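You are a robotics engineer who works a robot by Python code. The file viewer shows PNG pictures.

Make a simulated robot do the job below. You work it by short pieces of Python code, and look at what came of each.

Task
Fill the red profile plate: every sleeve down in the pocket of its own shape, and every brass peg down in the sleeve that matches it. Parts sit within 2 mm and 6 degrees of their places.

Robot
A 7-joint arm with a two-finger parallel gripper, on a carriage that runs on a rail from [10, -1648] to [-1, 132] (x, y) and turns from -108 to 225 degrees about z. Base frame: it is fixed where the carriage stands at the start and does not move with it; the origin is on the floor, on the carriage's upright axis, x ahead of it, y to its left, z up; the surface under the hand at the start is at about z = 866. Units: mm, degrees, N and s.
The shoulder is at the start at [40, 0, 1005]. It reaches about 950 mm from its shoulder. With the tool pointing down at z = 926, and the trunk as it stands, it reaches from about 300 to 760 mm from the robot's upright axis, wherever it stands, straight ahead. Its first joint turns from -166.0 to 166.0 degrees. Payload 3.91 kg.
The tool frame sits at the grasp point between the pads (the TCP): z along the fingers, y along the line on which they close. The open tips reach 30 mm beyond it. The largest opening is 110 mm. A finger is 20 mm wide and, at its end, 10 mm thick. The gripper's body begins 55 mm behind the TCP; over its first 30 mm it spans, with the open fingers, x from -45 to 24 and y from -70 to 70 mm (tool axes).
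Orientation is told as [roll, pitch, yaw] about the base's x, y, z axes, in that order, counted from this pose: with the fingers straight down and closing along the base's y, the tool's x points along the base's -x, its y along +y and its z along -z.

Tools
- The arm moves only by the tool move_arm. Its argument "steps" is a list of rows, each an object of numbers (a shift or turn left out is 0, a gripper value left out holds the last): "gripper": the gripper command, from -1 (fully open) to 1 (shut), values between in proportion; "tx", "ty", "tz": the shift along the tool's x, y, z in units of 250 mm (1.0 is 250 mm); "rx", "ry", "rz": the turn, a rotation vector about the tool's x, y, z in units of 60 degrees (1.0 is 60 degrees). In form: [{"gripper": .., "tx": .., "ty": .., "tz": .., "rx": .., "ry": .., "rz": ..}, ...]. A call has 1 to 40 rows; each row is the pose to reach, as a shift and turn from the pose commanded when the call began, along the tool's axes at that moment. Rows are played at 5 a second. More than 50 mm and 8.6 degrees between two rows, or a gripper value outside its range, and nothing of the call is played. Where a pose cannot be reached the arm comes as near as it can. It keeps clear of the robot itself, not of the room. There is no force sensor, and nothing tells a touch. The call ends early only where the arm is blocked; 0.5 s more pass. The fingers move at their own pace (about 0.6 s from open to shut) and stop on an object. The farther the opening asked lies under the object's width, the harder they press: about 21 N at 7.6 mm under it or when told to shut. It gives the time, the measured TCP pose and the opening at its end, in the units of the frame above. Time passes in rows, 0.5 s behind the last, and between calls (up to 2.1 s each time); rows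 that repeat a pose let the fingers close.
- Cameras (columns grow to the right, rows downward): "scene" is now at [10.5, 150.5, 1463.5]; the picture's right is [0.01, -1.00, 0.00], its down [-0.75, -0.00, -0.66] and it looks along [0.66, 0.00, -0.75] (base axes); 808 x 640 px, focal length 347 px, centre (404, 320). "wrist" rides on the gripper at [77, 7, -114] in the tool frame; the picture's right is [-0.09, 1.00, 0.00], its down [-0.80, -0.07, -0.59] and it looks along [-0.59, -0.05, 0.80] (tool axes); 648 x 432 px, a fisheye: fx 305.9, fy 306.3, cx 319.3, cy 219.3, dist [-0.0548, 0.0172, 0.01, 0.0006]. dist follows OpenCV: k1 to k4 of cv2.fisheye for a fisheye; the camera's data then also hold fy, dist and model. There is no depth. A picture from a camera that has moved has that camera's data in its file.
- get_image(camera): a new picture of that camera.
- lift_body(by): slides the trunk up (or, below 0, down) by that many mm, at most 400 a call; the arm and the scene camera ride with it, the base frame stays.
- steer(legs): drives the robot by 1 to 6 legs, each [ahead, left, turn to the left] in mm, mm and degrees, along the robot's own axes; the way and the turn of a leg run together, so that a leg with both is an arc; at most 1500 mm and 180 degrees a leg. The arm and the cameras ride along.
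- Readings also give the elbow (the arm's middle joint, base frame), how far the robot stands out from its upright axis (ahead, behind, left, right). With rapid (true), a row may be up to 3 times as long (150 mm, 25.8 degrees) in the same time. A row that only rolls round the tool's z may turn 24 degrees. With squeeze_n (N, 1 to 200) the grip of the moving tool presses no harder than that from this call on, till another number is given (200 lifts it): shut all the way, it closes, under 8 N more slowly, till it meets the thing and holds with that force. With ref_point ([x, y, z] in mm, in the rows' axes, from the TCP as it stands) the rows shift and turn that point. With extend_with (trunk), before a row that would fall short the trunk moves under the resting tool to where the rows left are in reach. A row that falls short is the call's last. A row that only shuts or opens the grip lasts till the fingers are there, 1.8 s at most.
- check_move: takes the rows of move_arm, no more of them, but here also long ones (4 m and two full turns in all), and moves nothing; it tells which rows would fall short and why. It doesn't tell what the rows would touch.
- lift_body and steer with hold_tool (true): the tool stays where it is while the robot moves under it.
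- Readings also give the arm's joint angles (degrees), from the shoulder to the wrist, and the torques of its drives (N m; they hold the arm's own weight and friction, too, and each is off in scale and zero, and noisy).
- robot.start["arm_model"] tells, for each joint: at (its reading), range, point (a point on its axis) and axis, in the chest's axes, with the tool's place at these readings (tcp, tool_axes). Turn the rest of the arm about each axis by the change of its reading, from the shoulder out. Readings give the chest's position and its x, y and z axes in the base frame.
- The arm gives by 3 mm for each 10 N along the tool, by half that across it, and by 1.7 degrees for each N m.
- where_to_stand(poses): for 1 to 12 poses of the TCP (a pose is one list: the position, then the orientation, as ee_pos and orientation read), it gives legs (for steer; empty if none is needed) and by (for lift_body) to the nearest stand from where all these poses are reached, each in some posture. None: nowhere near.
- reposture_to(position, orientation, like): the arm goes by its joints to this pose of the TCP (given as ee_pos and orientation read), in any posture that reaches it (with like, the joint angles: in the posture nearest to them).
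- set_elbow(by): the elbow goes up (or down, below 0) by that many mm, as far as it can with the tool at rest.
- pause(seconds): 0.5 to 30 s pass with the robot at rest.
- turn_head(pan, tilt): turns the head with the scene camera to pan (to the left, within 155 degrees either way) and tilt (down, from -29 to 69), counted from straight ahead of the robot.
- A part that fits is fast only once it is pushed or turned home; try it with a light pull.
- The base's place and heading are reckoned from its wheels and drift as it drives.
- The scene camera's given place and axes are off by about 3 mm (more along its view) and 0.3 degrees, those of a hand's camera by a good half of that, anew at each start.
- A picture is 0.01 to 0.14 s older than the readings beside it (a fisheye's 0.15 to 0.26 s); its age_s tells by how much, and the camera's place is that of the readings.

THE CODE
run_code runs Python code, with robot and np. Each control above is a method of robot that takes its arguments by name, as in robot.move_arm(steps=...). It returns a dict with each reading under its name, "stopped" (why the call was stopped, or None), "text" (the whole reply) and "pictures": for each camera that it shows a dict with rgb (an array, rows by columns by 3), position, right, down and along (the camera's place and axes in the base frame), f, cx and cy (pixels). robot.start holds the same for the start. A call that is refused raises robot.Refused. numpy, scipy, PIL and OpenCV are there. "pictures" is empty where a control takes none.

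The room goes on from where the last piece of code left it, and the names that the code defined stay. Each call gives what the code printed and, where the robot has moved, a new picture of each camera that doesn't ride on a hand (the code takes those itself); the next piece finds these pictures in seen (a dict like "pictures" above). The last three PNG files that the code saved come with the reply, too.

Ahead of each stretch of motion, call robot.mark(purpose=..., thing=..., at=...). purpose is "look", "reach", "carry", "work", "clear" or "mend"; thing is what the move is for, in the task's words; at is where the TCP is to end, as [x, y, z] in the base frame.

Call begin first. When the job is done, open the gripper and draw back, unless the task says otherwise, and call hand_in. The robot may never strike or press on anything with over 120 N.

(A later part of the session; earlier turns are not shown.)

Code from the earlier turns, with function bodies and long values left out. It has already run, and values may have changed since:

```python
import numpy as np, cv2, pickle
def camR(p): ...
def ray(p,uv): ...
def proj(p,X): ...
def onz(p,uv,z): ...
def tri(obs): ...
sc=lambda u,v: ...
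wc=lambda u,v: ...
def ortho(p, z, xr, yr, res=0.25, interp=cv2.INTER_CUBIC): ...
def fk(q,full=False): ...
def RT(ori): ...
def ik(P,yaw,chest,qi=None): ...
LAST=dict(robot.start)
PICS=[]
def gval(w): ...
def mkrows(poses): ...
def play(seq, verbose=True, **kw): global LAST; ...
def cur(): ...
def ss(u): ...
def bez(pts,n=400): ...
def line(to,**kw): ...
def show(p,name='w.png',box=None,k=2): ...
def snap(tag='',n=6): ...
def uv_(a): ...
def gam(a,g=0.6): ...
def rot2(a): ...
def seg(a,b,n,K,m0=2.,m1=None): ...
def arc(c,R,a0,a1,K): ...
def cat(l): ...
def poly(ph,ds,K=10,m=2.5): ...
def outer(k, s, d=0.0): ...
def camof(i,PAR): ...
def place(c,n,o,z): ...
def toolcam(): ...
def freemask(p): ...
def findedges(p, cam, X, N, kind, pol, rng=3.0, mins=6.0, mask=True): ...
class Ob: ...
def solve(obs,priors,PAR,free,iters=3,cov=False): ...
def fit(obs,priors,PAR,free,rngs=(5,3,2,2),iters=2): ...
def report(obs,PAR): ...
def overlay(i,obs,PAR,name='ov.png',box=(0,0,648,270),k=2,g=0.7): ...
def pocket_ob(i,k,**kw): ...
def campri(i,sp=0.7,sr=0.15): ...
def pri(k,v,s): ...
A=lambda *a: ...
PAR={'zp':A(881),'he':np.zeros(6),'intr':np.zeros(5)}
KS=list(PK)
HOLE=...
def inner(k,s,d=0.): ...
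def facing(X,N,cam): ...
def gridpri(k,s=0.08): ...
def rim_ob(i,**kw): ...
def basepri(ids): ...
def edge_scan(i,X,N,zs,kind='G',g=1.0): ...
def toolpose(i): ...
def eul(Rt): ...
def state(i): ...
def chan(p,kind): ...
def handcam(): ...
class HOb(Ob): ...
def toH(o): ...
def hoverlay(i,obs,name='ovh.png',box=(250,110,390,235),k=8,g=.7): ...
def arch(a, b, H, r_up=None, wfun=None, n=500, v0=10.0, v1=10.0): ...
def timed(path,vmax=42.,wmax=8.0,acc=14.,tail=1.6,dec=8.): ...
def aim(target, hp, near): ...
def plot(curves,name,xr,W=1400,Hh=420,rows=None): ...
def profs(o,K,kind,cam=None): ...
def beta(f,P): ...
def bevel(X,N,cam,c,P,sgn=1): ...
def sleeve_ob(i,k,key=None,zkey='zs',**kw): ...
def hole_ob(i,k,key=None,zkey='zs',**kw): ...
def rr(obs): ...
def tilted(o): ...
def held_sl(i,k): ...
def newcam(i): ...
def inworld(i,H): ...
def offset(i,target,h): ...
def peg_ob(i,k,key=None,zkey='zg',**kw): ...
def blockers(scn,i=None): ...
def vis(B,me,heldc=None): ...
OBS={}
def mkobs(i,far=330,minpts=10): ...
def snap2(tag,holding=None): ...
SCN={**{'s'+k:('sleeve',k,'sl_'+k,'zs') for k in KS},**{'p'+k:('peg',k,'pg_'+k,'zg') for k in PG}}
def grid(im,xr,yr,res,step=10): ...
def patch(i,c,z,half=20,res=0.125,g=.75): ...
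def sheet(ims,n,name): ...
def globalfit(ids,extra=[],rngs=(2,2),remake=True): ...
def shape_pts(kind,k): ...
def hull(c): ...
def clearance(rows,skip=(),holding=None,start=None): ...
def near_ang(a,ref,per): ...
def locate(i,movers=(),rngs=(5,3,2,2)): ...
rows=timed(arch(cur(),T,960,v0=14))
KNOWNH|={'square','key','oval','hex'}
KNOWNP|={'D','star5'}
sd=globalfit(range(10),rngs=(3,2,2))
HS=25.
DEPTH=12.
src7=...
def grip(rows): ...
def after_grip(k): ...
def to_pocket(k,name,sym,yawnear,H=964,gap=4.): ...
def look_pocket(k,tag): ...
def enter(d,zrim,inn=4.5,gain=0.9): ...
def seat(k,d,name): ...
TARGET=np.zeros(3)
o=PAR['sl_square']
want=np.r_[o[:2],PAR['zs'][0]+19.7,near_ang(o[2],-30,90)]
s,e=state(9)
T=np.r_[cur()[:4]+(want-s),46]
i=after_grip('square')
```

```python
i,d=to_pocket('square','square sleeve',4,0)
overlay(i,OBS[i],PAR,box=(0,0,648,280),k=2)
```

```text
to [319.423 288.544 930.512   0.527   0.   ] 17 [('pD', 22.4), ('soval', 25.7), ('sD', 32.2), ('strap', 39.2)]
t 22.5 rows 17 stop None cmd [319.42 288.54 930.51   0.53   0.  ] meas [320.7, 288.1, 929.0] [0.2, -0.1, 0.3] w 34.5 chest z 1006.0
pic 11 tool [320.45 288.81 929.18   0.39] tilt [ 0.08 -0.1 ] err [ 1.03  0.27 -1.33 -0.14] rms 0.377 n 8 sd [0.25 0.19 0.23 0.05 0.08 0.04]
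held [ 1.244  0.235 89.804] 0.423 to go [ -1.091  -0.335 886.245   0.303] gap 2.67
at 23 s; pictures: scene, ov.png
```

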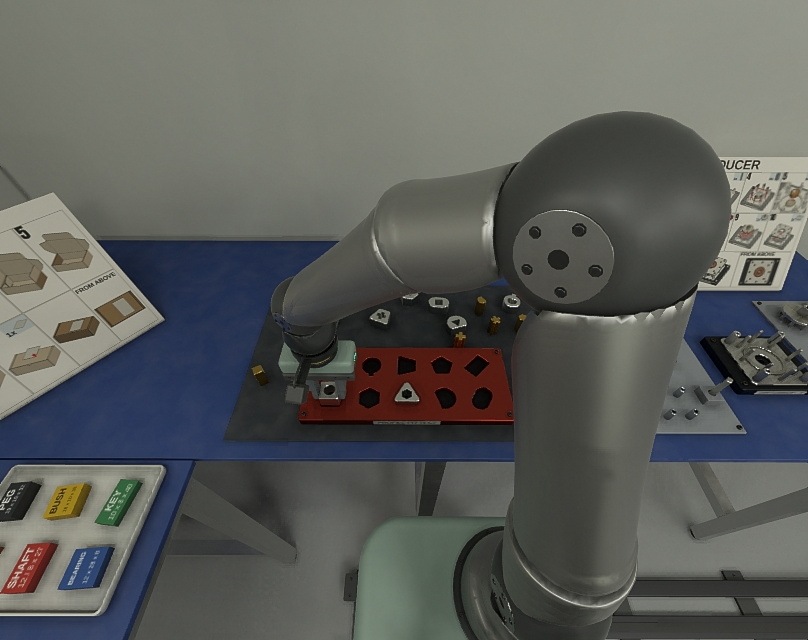

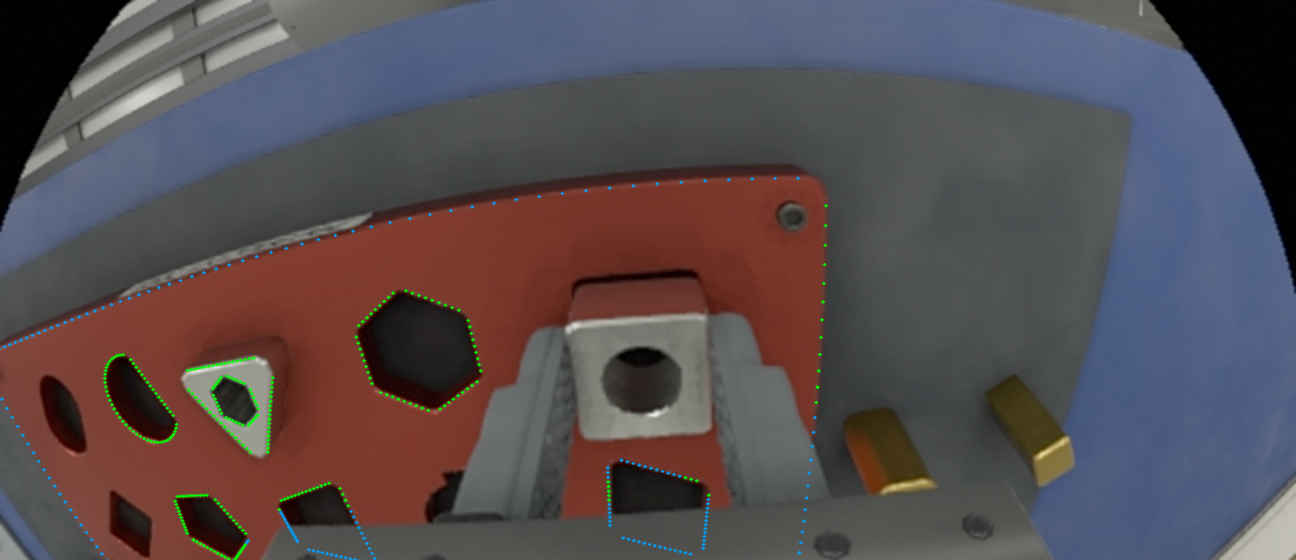

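```python
def mkobs(i,far=330,minpts=10):
    p=PICS[i];scn=p['scn'];B=blockers(scn);cam=camof(i,PAR);hc=None
    if p.get('holding'):
        s,e=state(i);kind=p['holding'][0];hc=(s[:2],s[2]-(44 if kind=='sleeve' else 62),s[2]-17,27 if kind=='sleeve' else 14)
    out=[]
    filled={k for n,(kind,k,key,zk) in scn.items() if key.startswith('in_')}
    cand=[pocket_ob(i,k,sel=vis(B,None,hc)) for k in KS if k not in filled and not(p.get('holding')==('sleeve',k) and np.linalg.norm(s[:2]-PAR['pk_'+k][:2])<30)]
    for n,(kind,k,key,zk) in scn.items():
        if kind=='sleeve':
            cand.append(sleeve_ob(i,k,key,zk,sel=vis(B,n,hc),sig=0.35,mins=10))
            if k in KNOWNH and not any(kk=='pin_'+HOLE[k] for _,_,kk,_ in scn.values()): cand.append(hole_ob(i,k,key,zk,sel=vis(B,n,hc),sig=0.35,mins=8))
        elif k in KNOWNP: cand.append(peg_ob(i,k,key,zk,sel=vis(B,n,hc),sig=0.55,mins=10))
    v0=vis(B,None,hc);ro=rim_ob(i);ro.sel=lambda X,N,cam:v0(X,N,cam)&(facing(X,N,cam)<-0.1)&(np.linalg.norm(X-cam['position'],axis=1)<far);cand.append(ro)
    for o in cand:
        X,N=o.fn(PAR,cam)
        if o.name!='rim' and np.linalg.norm(X.mean(0)-cam['position'])>far: continue
        if ((X-cam['position'])@cam['along']).max()<20: continue
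        o.meas(PAR,4)
        if o.ok.sum()>=minpts: out.append(o)
    OBS[i]=out;return out
KNOWNH|={'rhomb','pent'};PAR['h_rect']=A(11.2,6.4)
sd=globalfit(range(12),rngs=(2,2))
report(OBS[11],PAR)
for k in ('zp','zs','zi','zg','clr','pclr','pitch','he','in_tri','pk_tri','h_rect'):print(k,PAR[k],sd[k])
def rehz(ig,ztop): PAR['hz']=A(ztop-state(ig)[0][2])
rehz(10,PAR['zs'][0]);ho=held_sl(11,'square');fit(ho,[],PAR,['held'],(2,2))
TARGET[:]=PAR['pk_square']+[0,0,90];d=offset(11,TARGET,HS);print(PAR['held'],PAR['hz'],d,PAR['zp'])
bot=HOb(11,'bottom',lambda P,cam:place(*outer('square',P['s_square'],-0.6),P['held'],P['hz'][0]-HS+.75),[],'G',1);bot.ok=np.zeros(56,bool)
pk=pocket_ob(11,'square');pk.ok=np.ones(56,bool);pk.u=np.zeros((56,2))
hoverlay(11,ho+[bot,pk],k=10,box=(260,120,380,230))
```

```text
rms 0.269 148
  pic 11 pk_rhomb 21 mean 0.18 rms 0.38
  pic 11 pk_trap 19 mean 0.12 rms 0.25
  pic 11 pk_pent 53 mean 0.28 rms 0.36
  pic 11 pk_hex 54 mean 0.13 rms 0.25
  pic 11 pk_D 56 mean 0.20 rms 0.25
  pic 11 pk_oval 56 mean 0.16 rms 0.24
  pic 11 in_tri 54 mean 0.09 rms 0.27
  pic 11 in_tri_hole 36 mean -0.01 rms 0.26
  pic 11 rim 12 mean 0.03 rms 0.27
zp [883.596] [1.532]
zs [890.128] [1.535]
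zi [897.529] [1.542]
zg [908.019] [1.532]
clr [0.569] [0.026]
pclr [0.553] [0.042]
pitch [35.868 69.837] [0.057 0.097]
he [ 0.139 -0.878 -0.596 -0.193  0.005 -0.048] [0.619 1.02  1.262 0.056 0.062 0.071]
in_tri [322.791 149.203  -0.138] [0.622 0.627 0.258]
pk_tri [322.107 149.193   0.63 ] [0.613 0.622 0.365]
h_rect [11.055  6.355] [0.241 0.182]
[ 1.253  0.235 89.782] [-17.955] [ -0.866  -0.299 886.75    0.308] [883.596]
at 23 s; pictures: ovh.png
```

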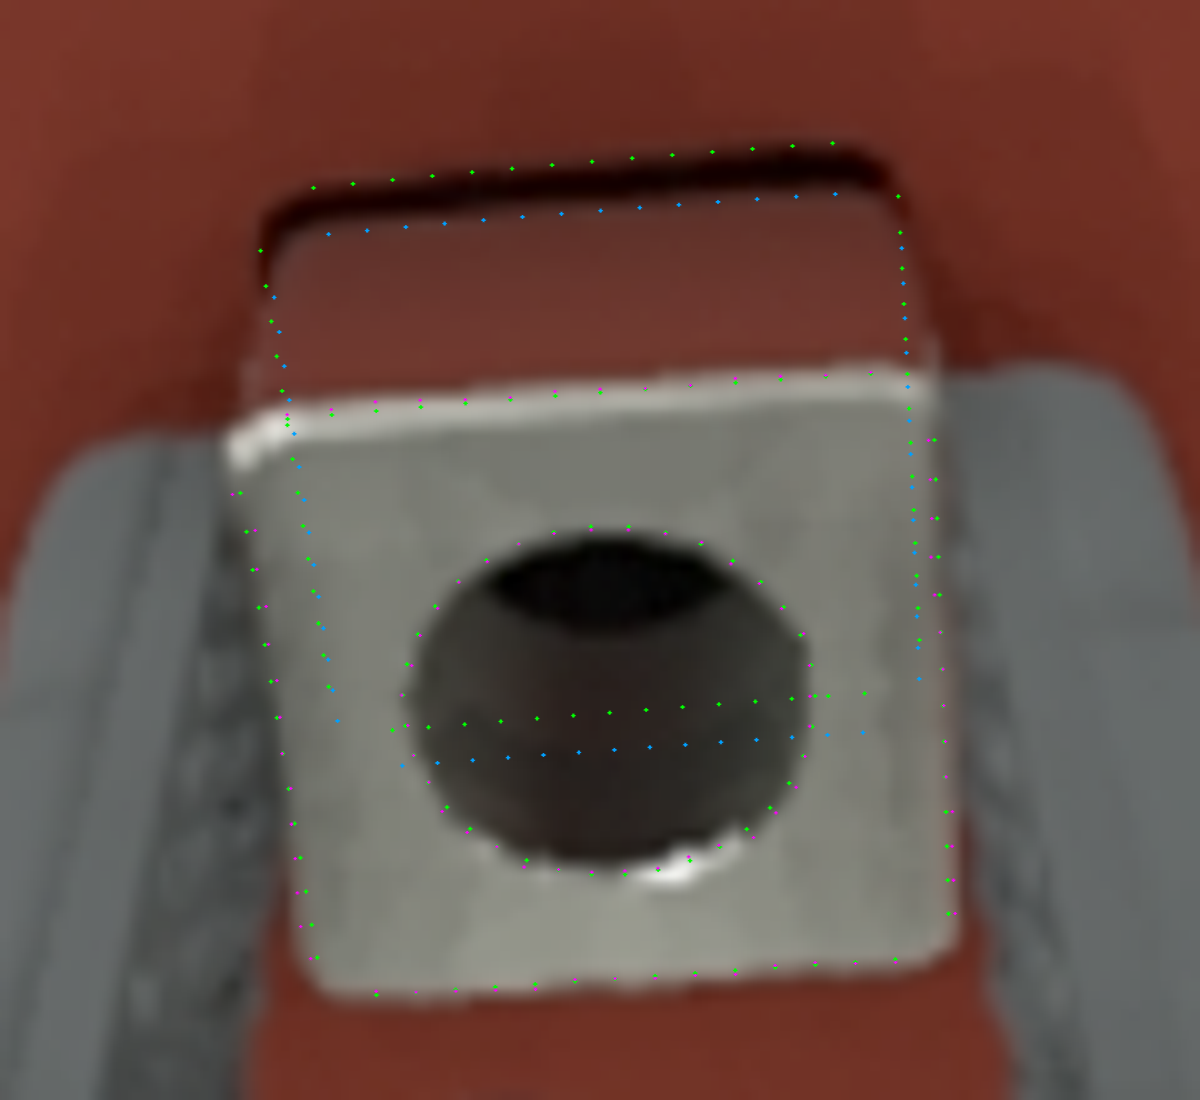

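```python
HS=26.;DEPTH=12.
d=offset(11,TARGET,HS);enter(d,PAR['zp'][0])
i,d=look_pocket('square','entering')
show(PICS[i],'w.png',(260,110,380,230),6)
```

```text
t 24.2 rows 7 stop None cmd [318.64 288.27 923.86   0.84   0.  ] meas [318.6, 289.2, 922.6] [0.2, -0.1, 0.8] w 34.5 chest z 1005.9
pic 12 tool [319.65 288.39 923.84   0.93] tilt [ 0.16 -0.16] err [ 1.01  0.12 -0.02  0.1 ] rms 0.301 n 8 sd [0.24 0.17 0.22 0.05 0.07 0.04]
held [ 1.268  0.26  89.84 ] 0.408 to go [ -0.024   0.087 879.886  -0.26 ] gap -3.71
at 24 s; pictures: scene, w.png
```

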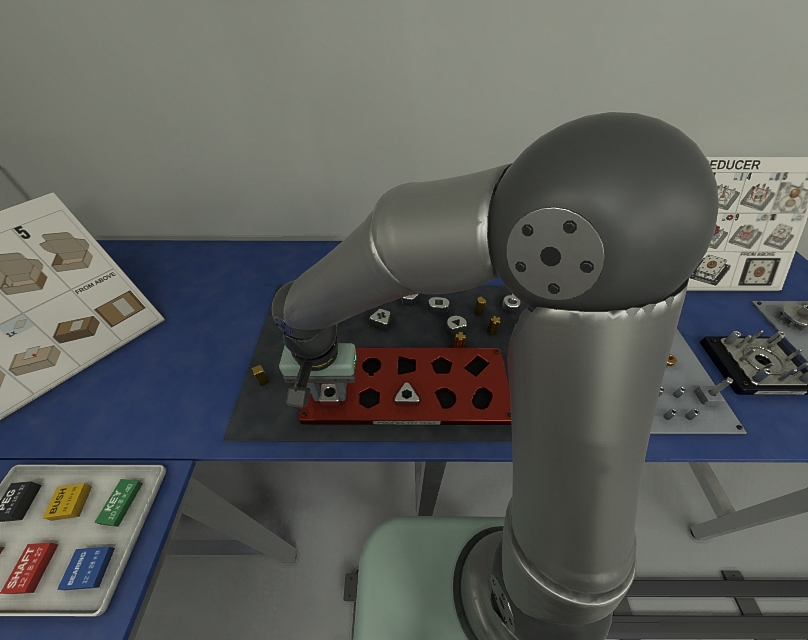

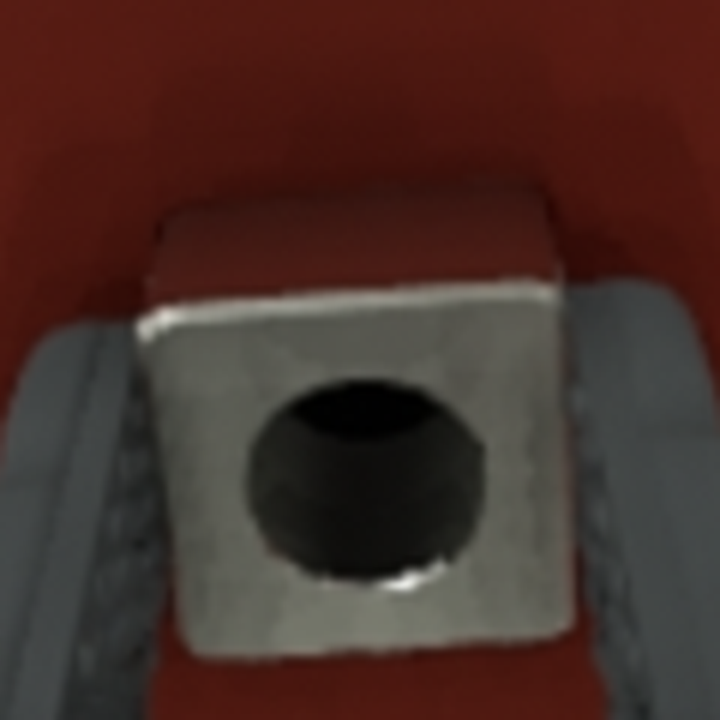

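```python
i=seat('square',d,'square sleeve')
GRIP=dict(square=([0,90],0,34.5),rect=([0],0,44.7),hex=([30,90,150],0,37.6),pent=([0,72,144,216,288],2.0,40.3),rhomb=([54.4,-54.4],0,33.8),trap=([0],0,35.5),D=([0],-4.5,33.2),oval=([90],0,31.5),key=([90],0,37))
def plan_reach(k,yawnear,phi=None,H=960,extra=15):
    o=PAR['sl_'+k];phis,off,w=GRIP[k];phis=phis if phi is None else [phi]
    ph=min(phis,key=lambda f:abs(near_ang(o[2]+f-90,yawnear,180)-yawnear));yaw=near_ang(o[2]+ph-90,yawnear,180)
    T=np.r_[o[:2]+off*uv_(o[2]+ph),PAR['zs'][0]+20.3,yaw,w+extra]
    rows=timed(arch(cur(),T,H,v0=15,v1=18));print(k,'to',T,len(rows),clearance(rows));return rows
rows=plan_reach('hex',18)
```

```text
t 25.3 rows 4 stop None cmd [318.63 288.32 916.27   0.84  45.5 ] meas [319.1, 289.0, 915.5] [0.2, -0.1, 0.8] w 45.5 chest z 1006.0
pic 13 tool [319.58 288.47 916.16   0.96] tilt [ 0.14 -0.08] err [ 0.95  0.15 -0.11  0.13] rms 0.313 n 9 sd [0.23 0.17 0.27 0.05 0.07 0.04]
seated off [-0.004 -0.049  0.472]
  free z [898.363] usual [897.529] 0.341
hex to [593.743 144.587 910.428  17.005  52.6  ] 15 [('ssquare', 3.7), ('shex', 6.3), ('srhomb', 17.3), ('soval', 19.5)]
at 25 s; pictures: scene, ovh.png
```

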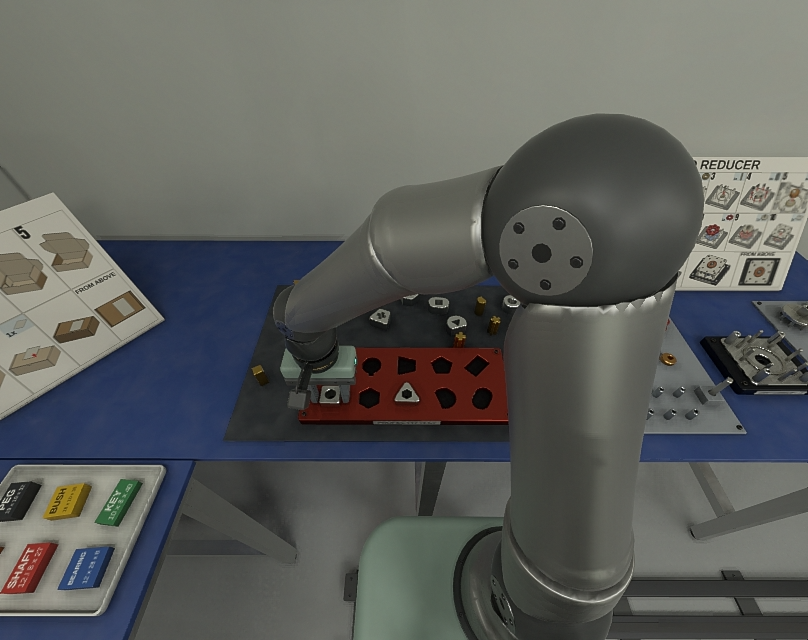

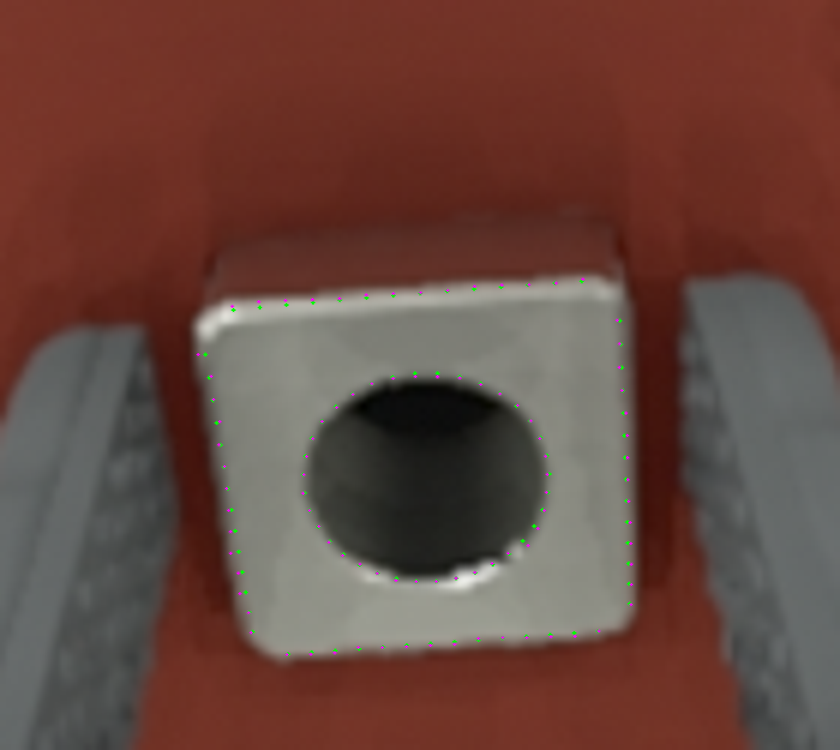

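```python
def reach_grip(rows,name):
    robot.mark(purpose='reach',thing=name,at=[float(v) for v in rows[-1,:3]]);return grip(rows)
reach_grip(rows,'hexagon sleeve');ig=after_grip('hex')
```

```text
t 29.0 rows 16 stop None cmd [593.74 144.59 910.43  17.     0.  ] meas [595.2, 143.6, 910.2] [0.0, -0.1, 16.7] w 37.3 chest z 1005.9
pic 14 tool [593.75 144.53 910.45  16.81] tilt [-0.02 -0.21] err [ 0.01 -0.06  0.03 -0.2 ] rms 0.358 n 11 sd [0.18 0.1  0.07 0.03 0.07 0.02]
held [0.103 0.181 0.254] before closing [0.009 0.058 0.198] hz [-20.327] rms 0.35
  free fit [-0.242  0.206  0.311] [-19.725] [ 0.318 -0.139] 0.331
at 29 s; pictures: scene, ovh.png
```

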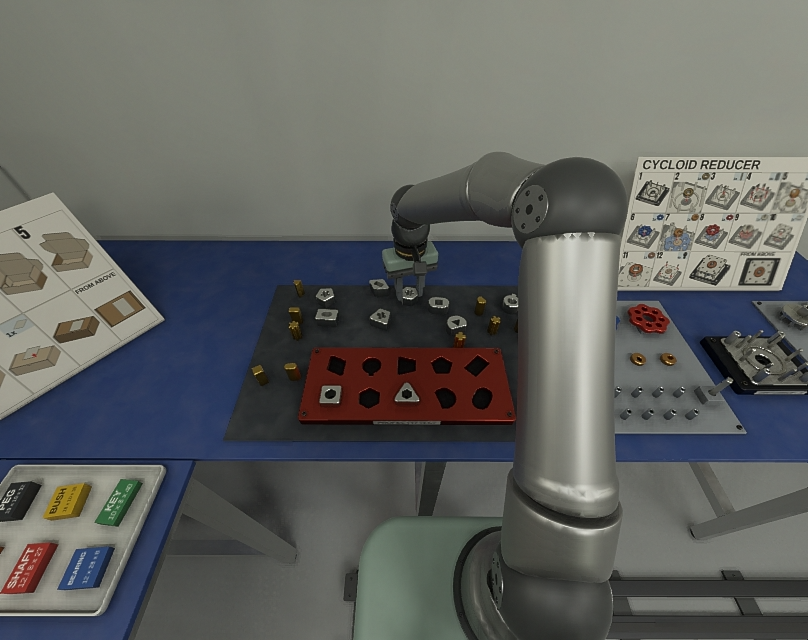

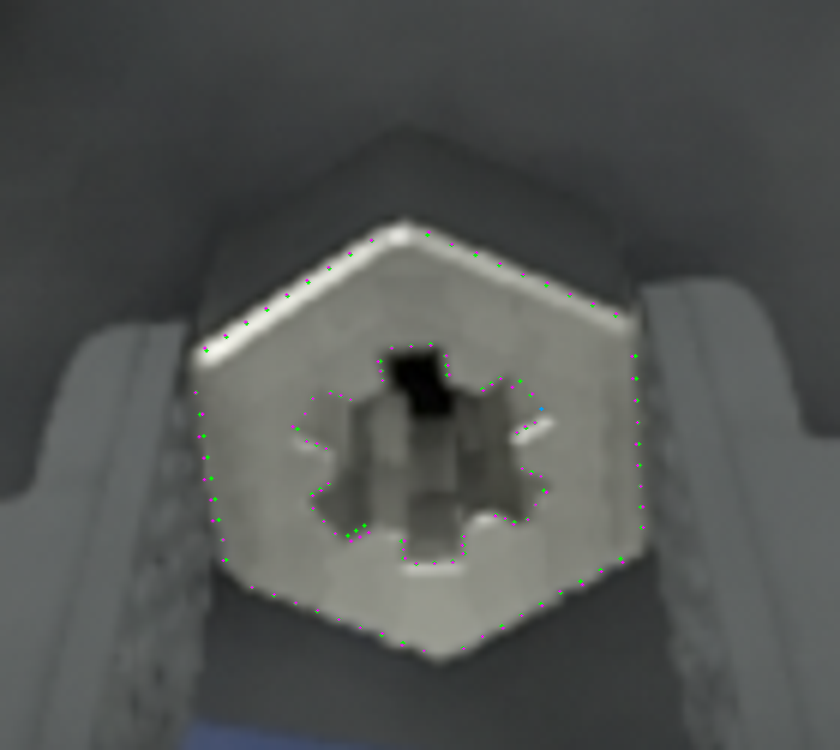

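```python
def check_view(i,k):
    ho=held_sl(i,k)
    for o in ho:o.meas(PAR,2)
    n=len(outer(k,PAR['s_'+k])[0])
    bot=HOb(i,'bottom',lambda P,cam:place(*outer(k,P['s_'+k],-0.6),P['held'],P['hz'][0]-HS+.75),[],'G',1);bot.ok=np.zeros(n,bool)
    pk=pocket_ob(i,k);pk.ok=np.ones(n,bool);pk.u=np.zeros((n,2))
    hoverlay(i,ho+[bot,pk],k=7,box=(255,105,385,230))
i,d=to_pocket('hex','hexagon sleeve',6,0);check_view(i,'hex')
overlay(i,OBS[i],PAR,box=(0,0,648,280),k=2)
```

```text
to [321.315 218.881 933.923   0.241   0.   ] 14 [('stri', 16.6), ('srhomb', 21.2), ('ssquare', 21.5), ('soval', 22.3)]
t 32.1 rows 14 stop None cmd [321.31 218.88 933.92   0.24   0.  ] meas [320.9, 220.0, 933.3] [-0.1, 0.2, 0.4] w 37.3 chest z 1005.9
pic 15 tool [320.73 219.74 933.35   0.54] tilt [-0.12  0.16] err [-0.58  0.86 -0.57  0.3 ] rms 0.305 n 11 sd [0.18 0.14 0.13 0.03 0.06 0.02]
held [0.171 0.178 0.194] 0.385 to go [  0.558  -0.82  887.025  -0.244] gap 3.43
at 32 s; pictures: scene, ovh.png, ov.png
```

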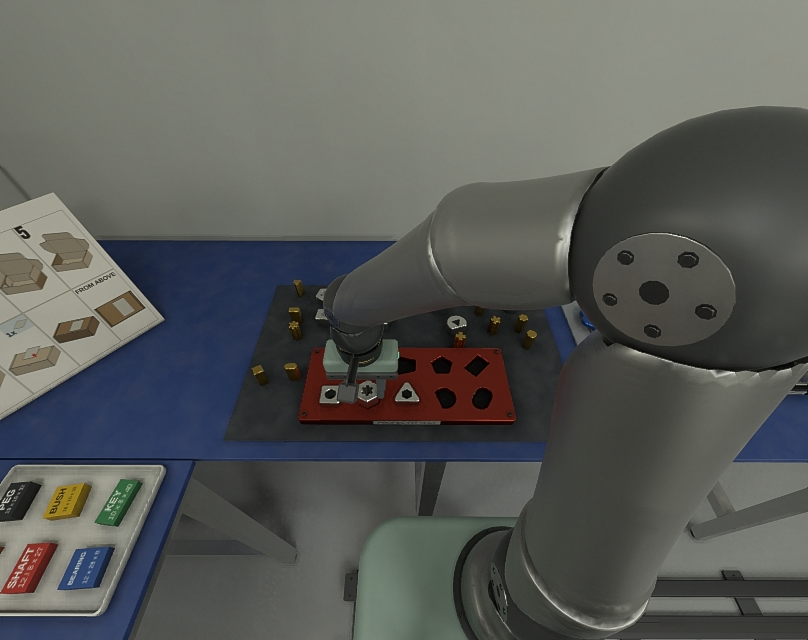

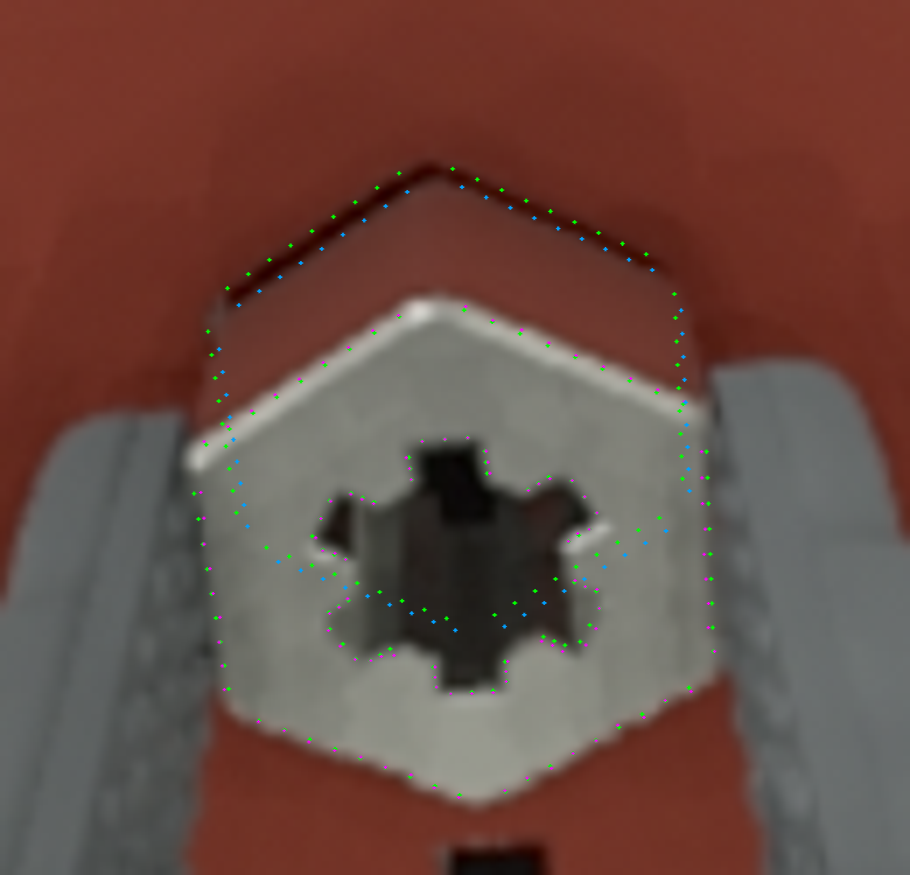

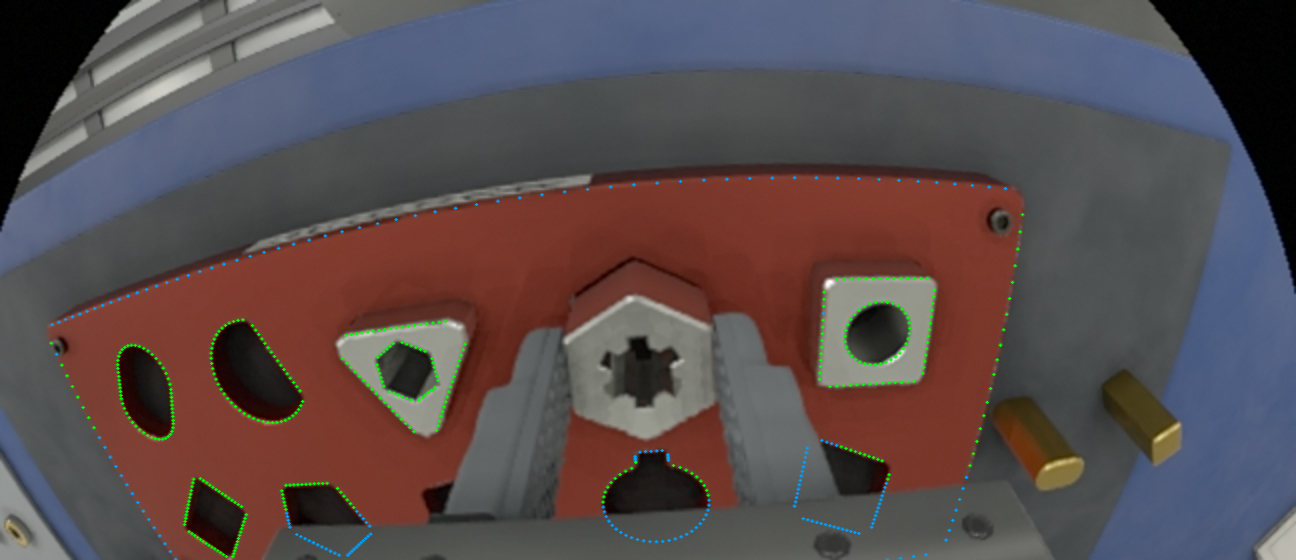

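```python
def insert(k,d,name):
    h0=PAR['held'].copy();enter(d,PAR['zp'][0]);i,d=look_pocket(k,'entering')
    if d[2]-PAR['zp'][0]<-2.8 and np.abs(PAR['held']-h0)[:2].max()<0.6: return seat(k,d,name),True
    print('NOT IN');check_view(i,k);return i,False
i,ok=insert('hex',d,'hexagon sleeve')
rows=plan_reach('rhomb',20)
```

```text
t 33.7 rows 7 stop None cmd [321.82 218.14 925.99  -0.     0.  ] meas [322.0, 217.0, 924.9] [0.1, 0.2, -0.1] w 37.3 chest z 1005.9
pic 16 tool [321.63 218.59 925.74   0.  ] tilt [-0.13  0.05] err [-0.18  0.45 -0.25  0.  ] rms 0.319 n 11 sd [0.17 0.13 0.12 0.03 0.06 0.02]
held [0.173 0.204 0.239] 0.377 to go [ -0.374   0.306 879.417   0.254] gap -4.18
t 34.8 rows 4 stop None cmd [321.63 218.3  918.87  -0.    48.3 ] meas [321.8, 219.0, 917.6] [0.0, 0.2, 0.0] w 48.7 chest z 1005.9
pic 17 tool [322.06 218.68 917.65   0.08] tilt [-0.2  0.1] err [ 0.43  0.38 -1.22  0.09] rms 0.317 n 12 sd [0.17 0.13 0.12 0.03 0.07 0.02]
seated off [ 0.546 -0.048 -0.025]
  free z [898.176] usual [897.529] 0.333
rhomb to [622.683 217.611 910.428  25.623  48.8  ] 15 [('shex', 3.4), ('srhomb', 6.3), ('stri', 9.4), ('ssquare', 15.7)]
at 35 s; pictures: scene, ovh.png
```

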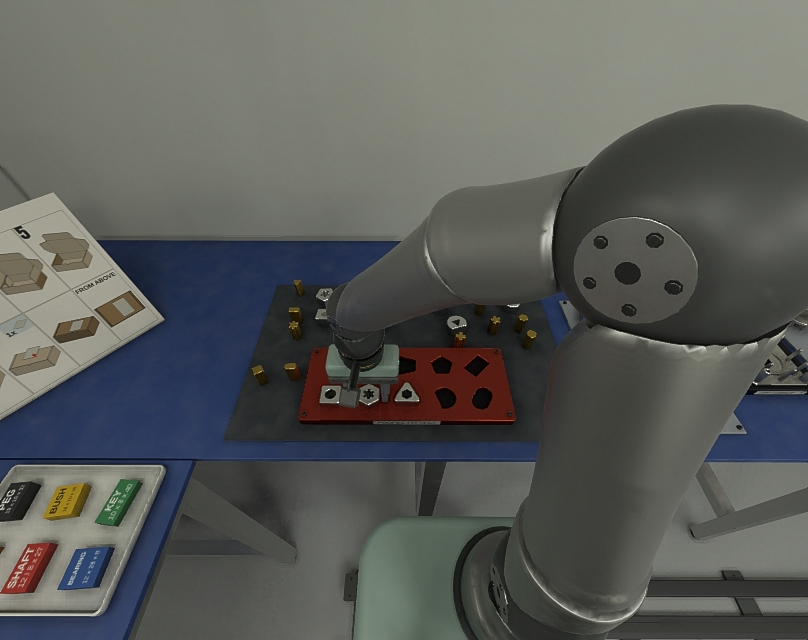

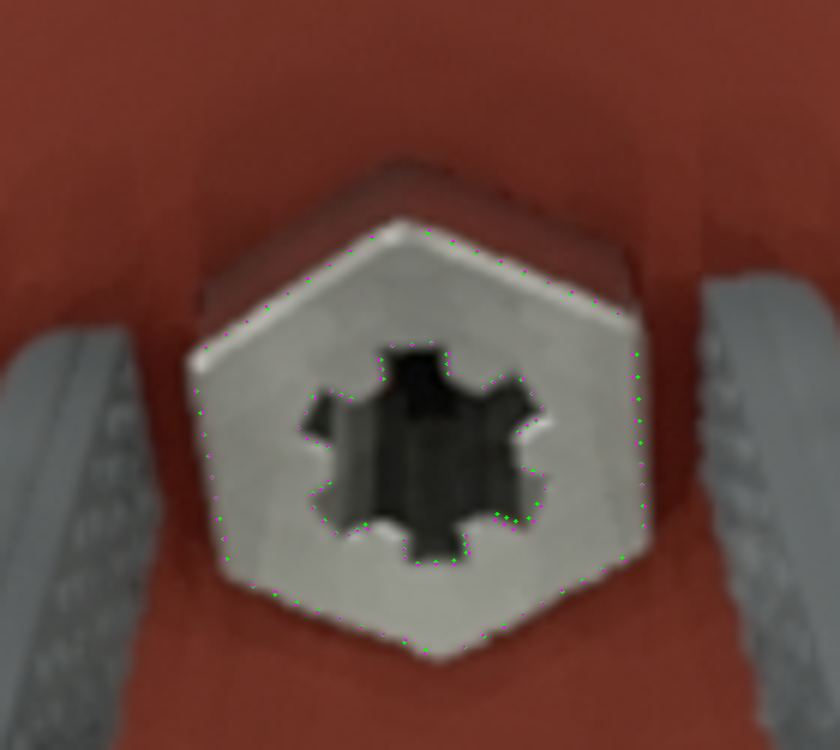

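```python
reach_grip(rows,'rhombus sleeve');ig=after_grip('rhomb')
overlay(ig,OBS[ig],PAR,box=(0,0,648,280),k=2)
```

```text
t 38.5 rows 16 stop None cmd [622.68 217.61 910.43  25.62   0.  ] meas [624.0, 216.5, 910.2] [-0.1, -0.1, 25.6] w 33.7 chest z 1005.9
pic 18 tool [622.78 218.   910.94  25.82] tilt [-0.34 -0.13] err [0.1  0.39 0.51 0.2 ] rms 0.38 n 7 sd [0.21 0.2  0.07 0.05 0.08 0.02]
held [ 0.52   0.19  35.063] before closing [-0.262 -0.308 35.398] hz [-20.807] rms 0.463
  free fit [-0.718  0.215 34.944] [-18.618] [1.068 1.066] 0.409
at 39 s; pictures: scene, ovh.png, ov.png
```

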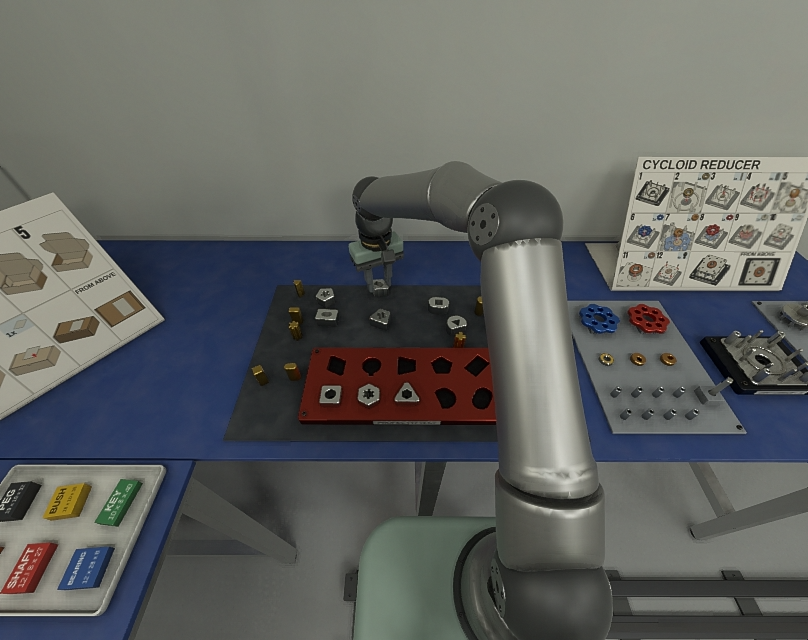

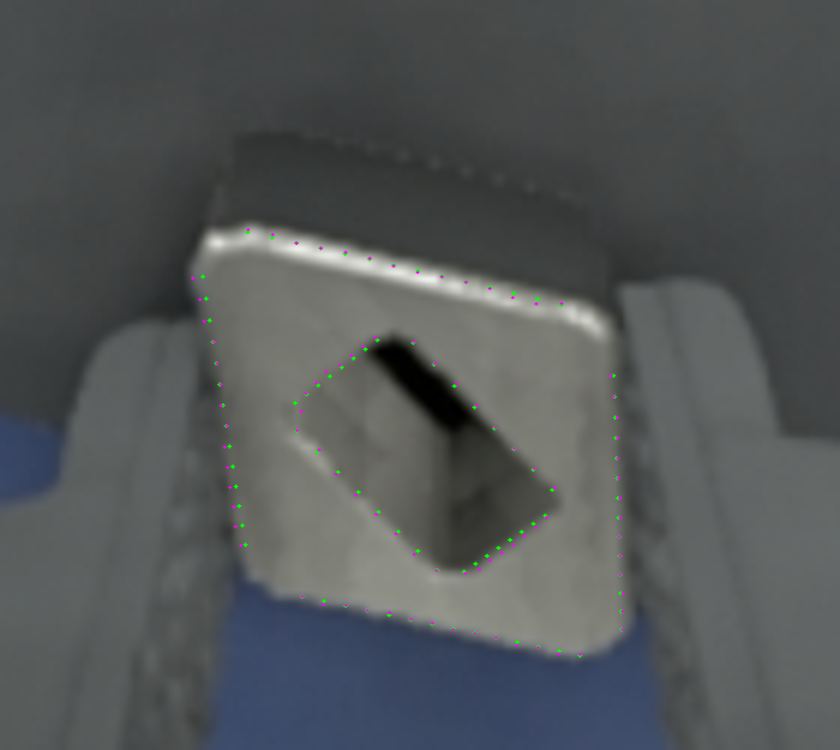

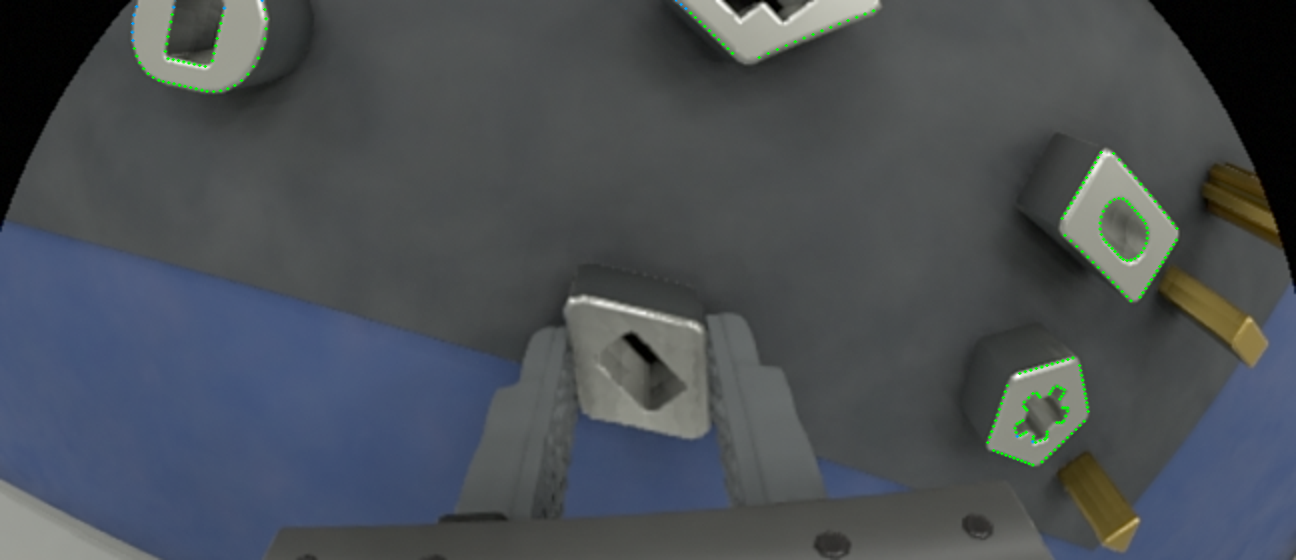

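```python
i,d=to_pocket('rhomb','rhombus sleeve',2,-5,gap=4.5);check_view(i,'rhomb')
overlay(i,OBS[i],PAR,box=(0,0,648,280),k=2)
```

```text
to [392.184 289.429 934.903  -4.747   0.   ] 13 [('ssquare', 26.6), ('strap', 28.0), ('srect', 36.0), ('poval', 43.8)]
t 41.6 rows 13 stop None cmd [392.18 289.43 934.9   -4.75   0.  ] meas [393.6, 288.0, 932.3] [-0.2, 0.0, -5.0] w 33.7 chest z 1005.4
pic 19 tool [392.09 288.7  933.38  -4.34] tilt [-0.25  0.02] err [-0.1  -0.73 -1.52  0.4 ] rms 0.384 n 12 sd [0.15 0.1  0.14 0.04 0.05 0.02]
held [ 0.52   0.091 35.874] 0.402 to go [  0.118   0.897 886.571  -1.214] gap 2.97
at 42 s; pictures: scene, ovh.png, ov.png
```

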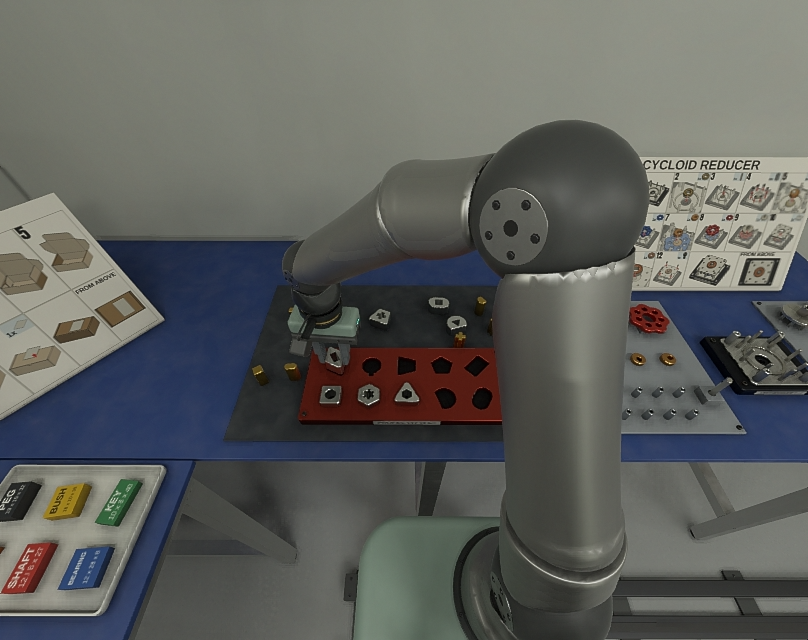

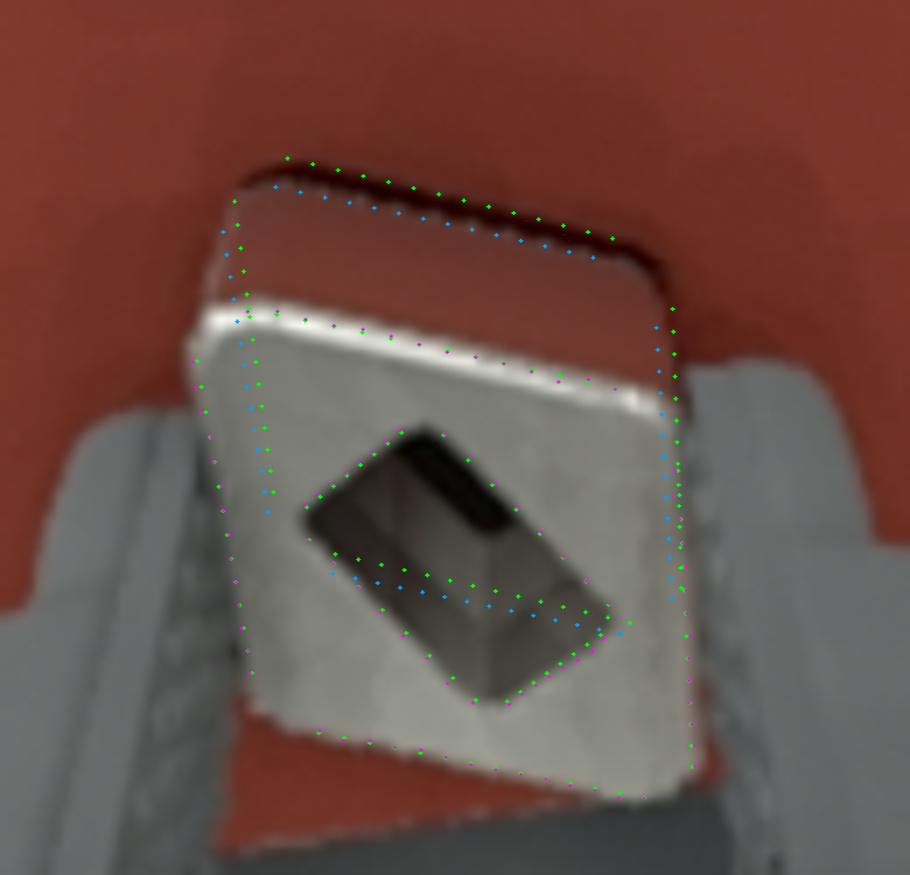

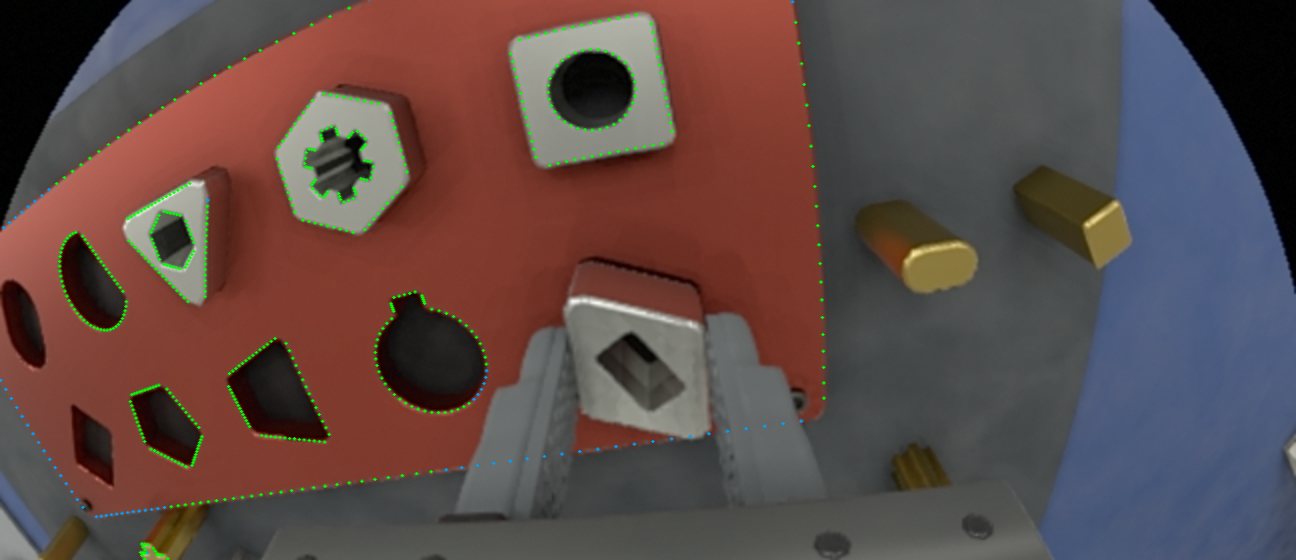

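```python
d[3]=-0.8
i,ok=insert('rhomb',d,'rhombus sleeve')
if ok:
    for j in (18,19): 
        print([ (k,onz(camof(j,PAR),proj(camof(j,PAR),np.r_[PAR['pg_'+k][:2],905.3] if j==99 else np.r_[PAR['pg_'+k][:2],908]),908)[0].round(1)) for k in ()])
    sheet([patch(j,PAR['pg_'+k],908,22) for k,j in [('tri',18),('rect',14),('square',19),('oval',19)]],4,'pegs.png')
    rows=plan_reach('pent',-18)
```

```text
t 43.2 rows 7 stop None cmd [392.29 290.24 927.43  -5.55   0.  ] meas [393.1, 288.9, 927.2] [-0.2, -0.1, -5.4] w 33.7 chest z 1005.4
pic 20 tool [392.51 289.42 927.62  -5.31] tilt [-0.31 -0.14] err [ 0.22 -0.81  0.19  0.24] rms 0.386 n 12 sd [0.14 0.09 0.13 0.04 0.05 0.02]
held [ 0.526  0.099 35.917] 0.391 to go [ -0.356   0.196 880.812  -0.294] gap -2.78
NOT IN
at 43 s; pictures: scene, ovh.png
```

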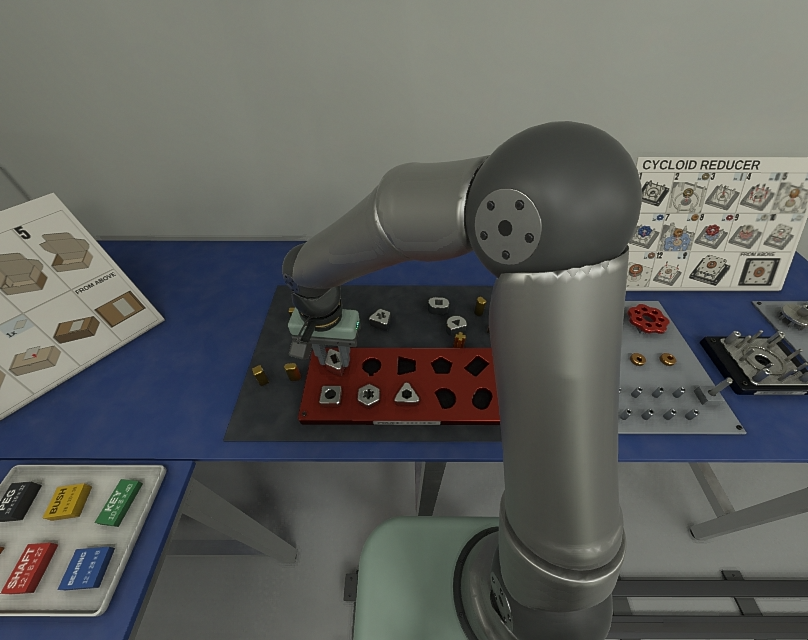

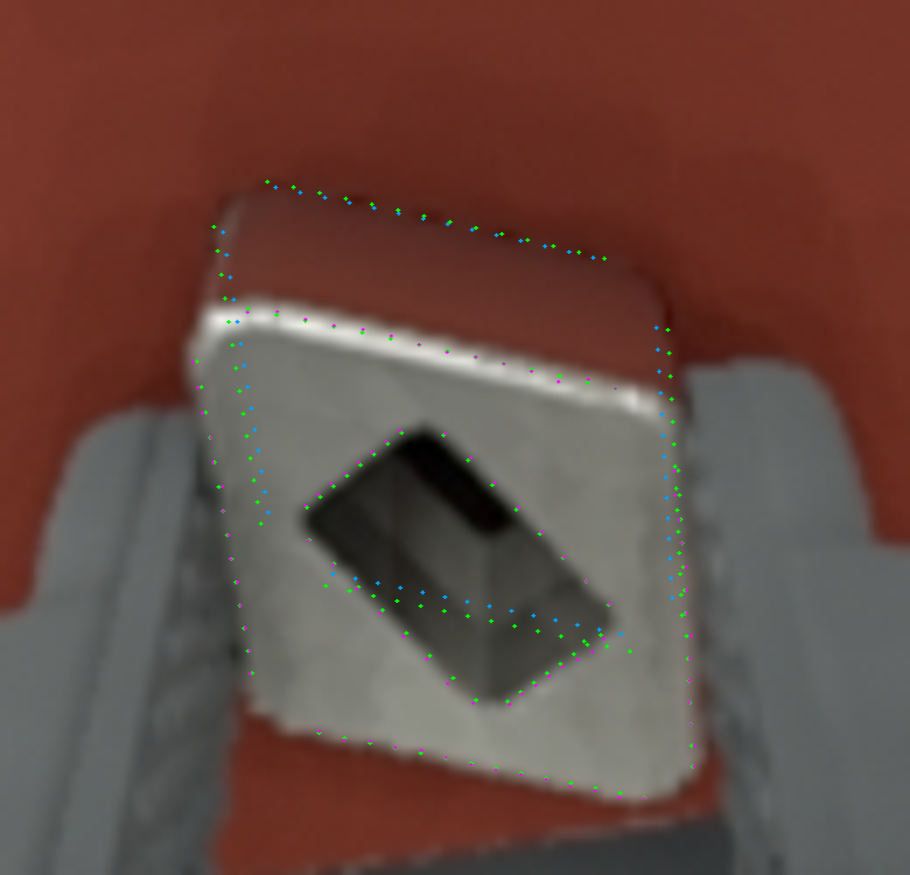

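```python
def insert(k,d,name):
    h0=PAR['held'].copy();enter(d,PAR['zp'][0],inn=5.);i,d=look_pocket(k,'entering')
    if d[2]-PAR['zp'][0]<-2.4 and np.abs(PAR['held']-h0)[:2].max()<0.6: return seat(k,d,name),True
    print('NOT IN');check_view(i,k);return i,False
d=offset(20,TARGET,HS);i=seat('rhomb',d,'rhombus sleeve')
sheet([patch(j,PAR['pg_'+k],908,22) for k,j in [('tri',18),('rect',14),('square',19),('oval',19)]],4,'pegs.png')
rows=plan_reach('pent',-18)
```

```text
t 44.3 rows 4 stop None cmd [392.11 290.33 918.91  -5.55  44.7 ] meas [393.4, 290.7, 918.8] [-0.1, 0.1, -5.4] w 44.6 chest z 1005.4
pic 21 tool [392.39 290.86 918.2   -5.22] tilt [-0.11  0.11] err [ 0.27  0.53 -0.71  0.33] rms 0.39 n 14 sd [0.13 0.08 0.12 0.03 0.05 0.02]
seated off [ 0.195 -0.288  0.449]
  free z [898.141] usual [897.529] 0.414
pent to [587.352 340.423 910.428 -14.609  55.3  ] 12 [('srhomb', 3.3), ('spent', 5.9), ('ptri', 17.6), ('srect', 28.3)]
at 44 s; pictures: scene, ovh.png, pegs.png
```

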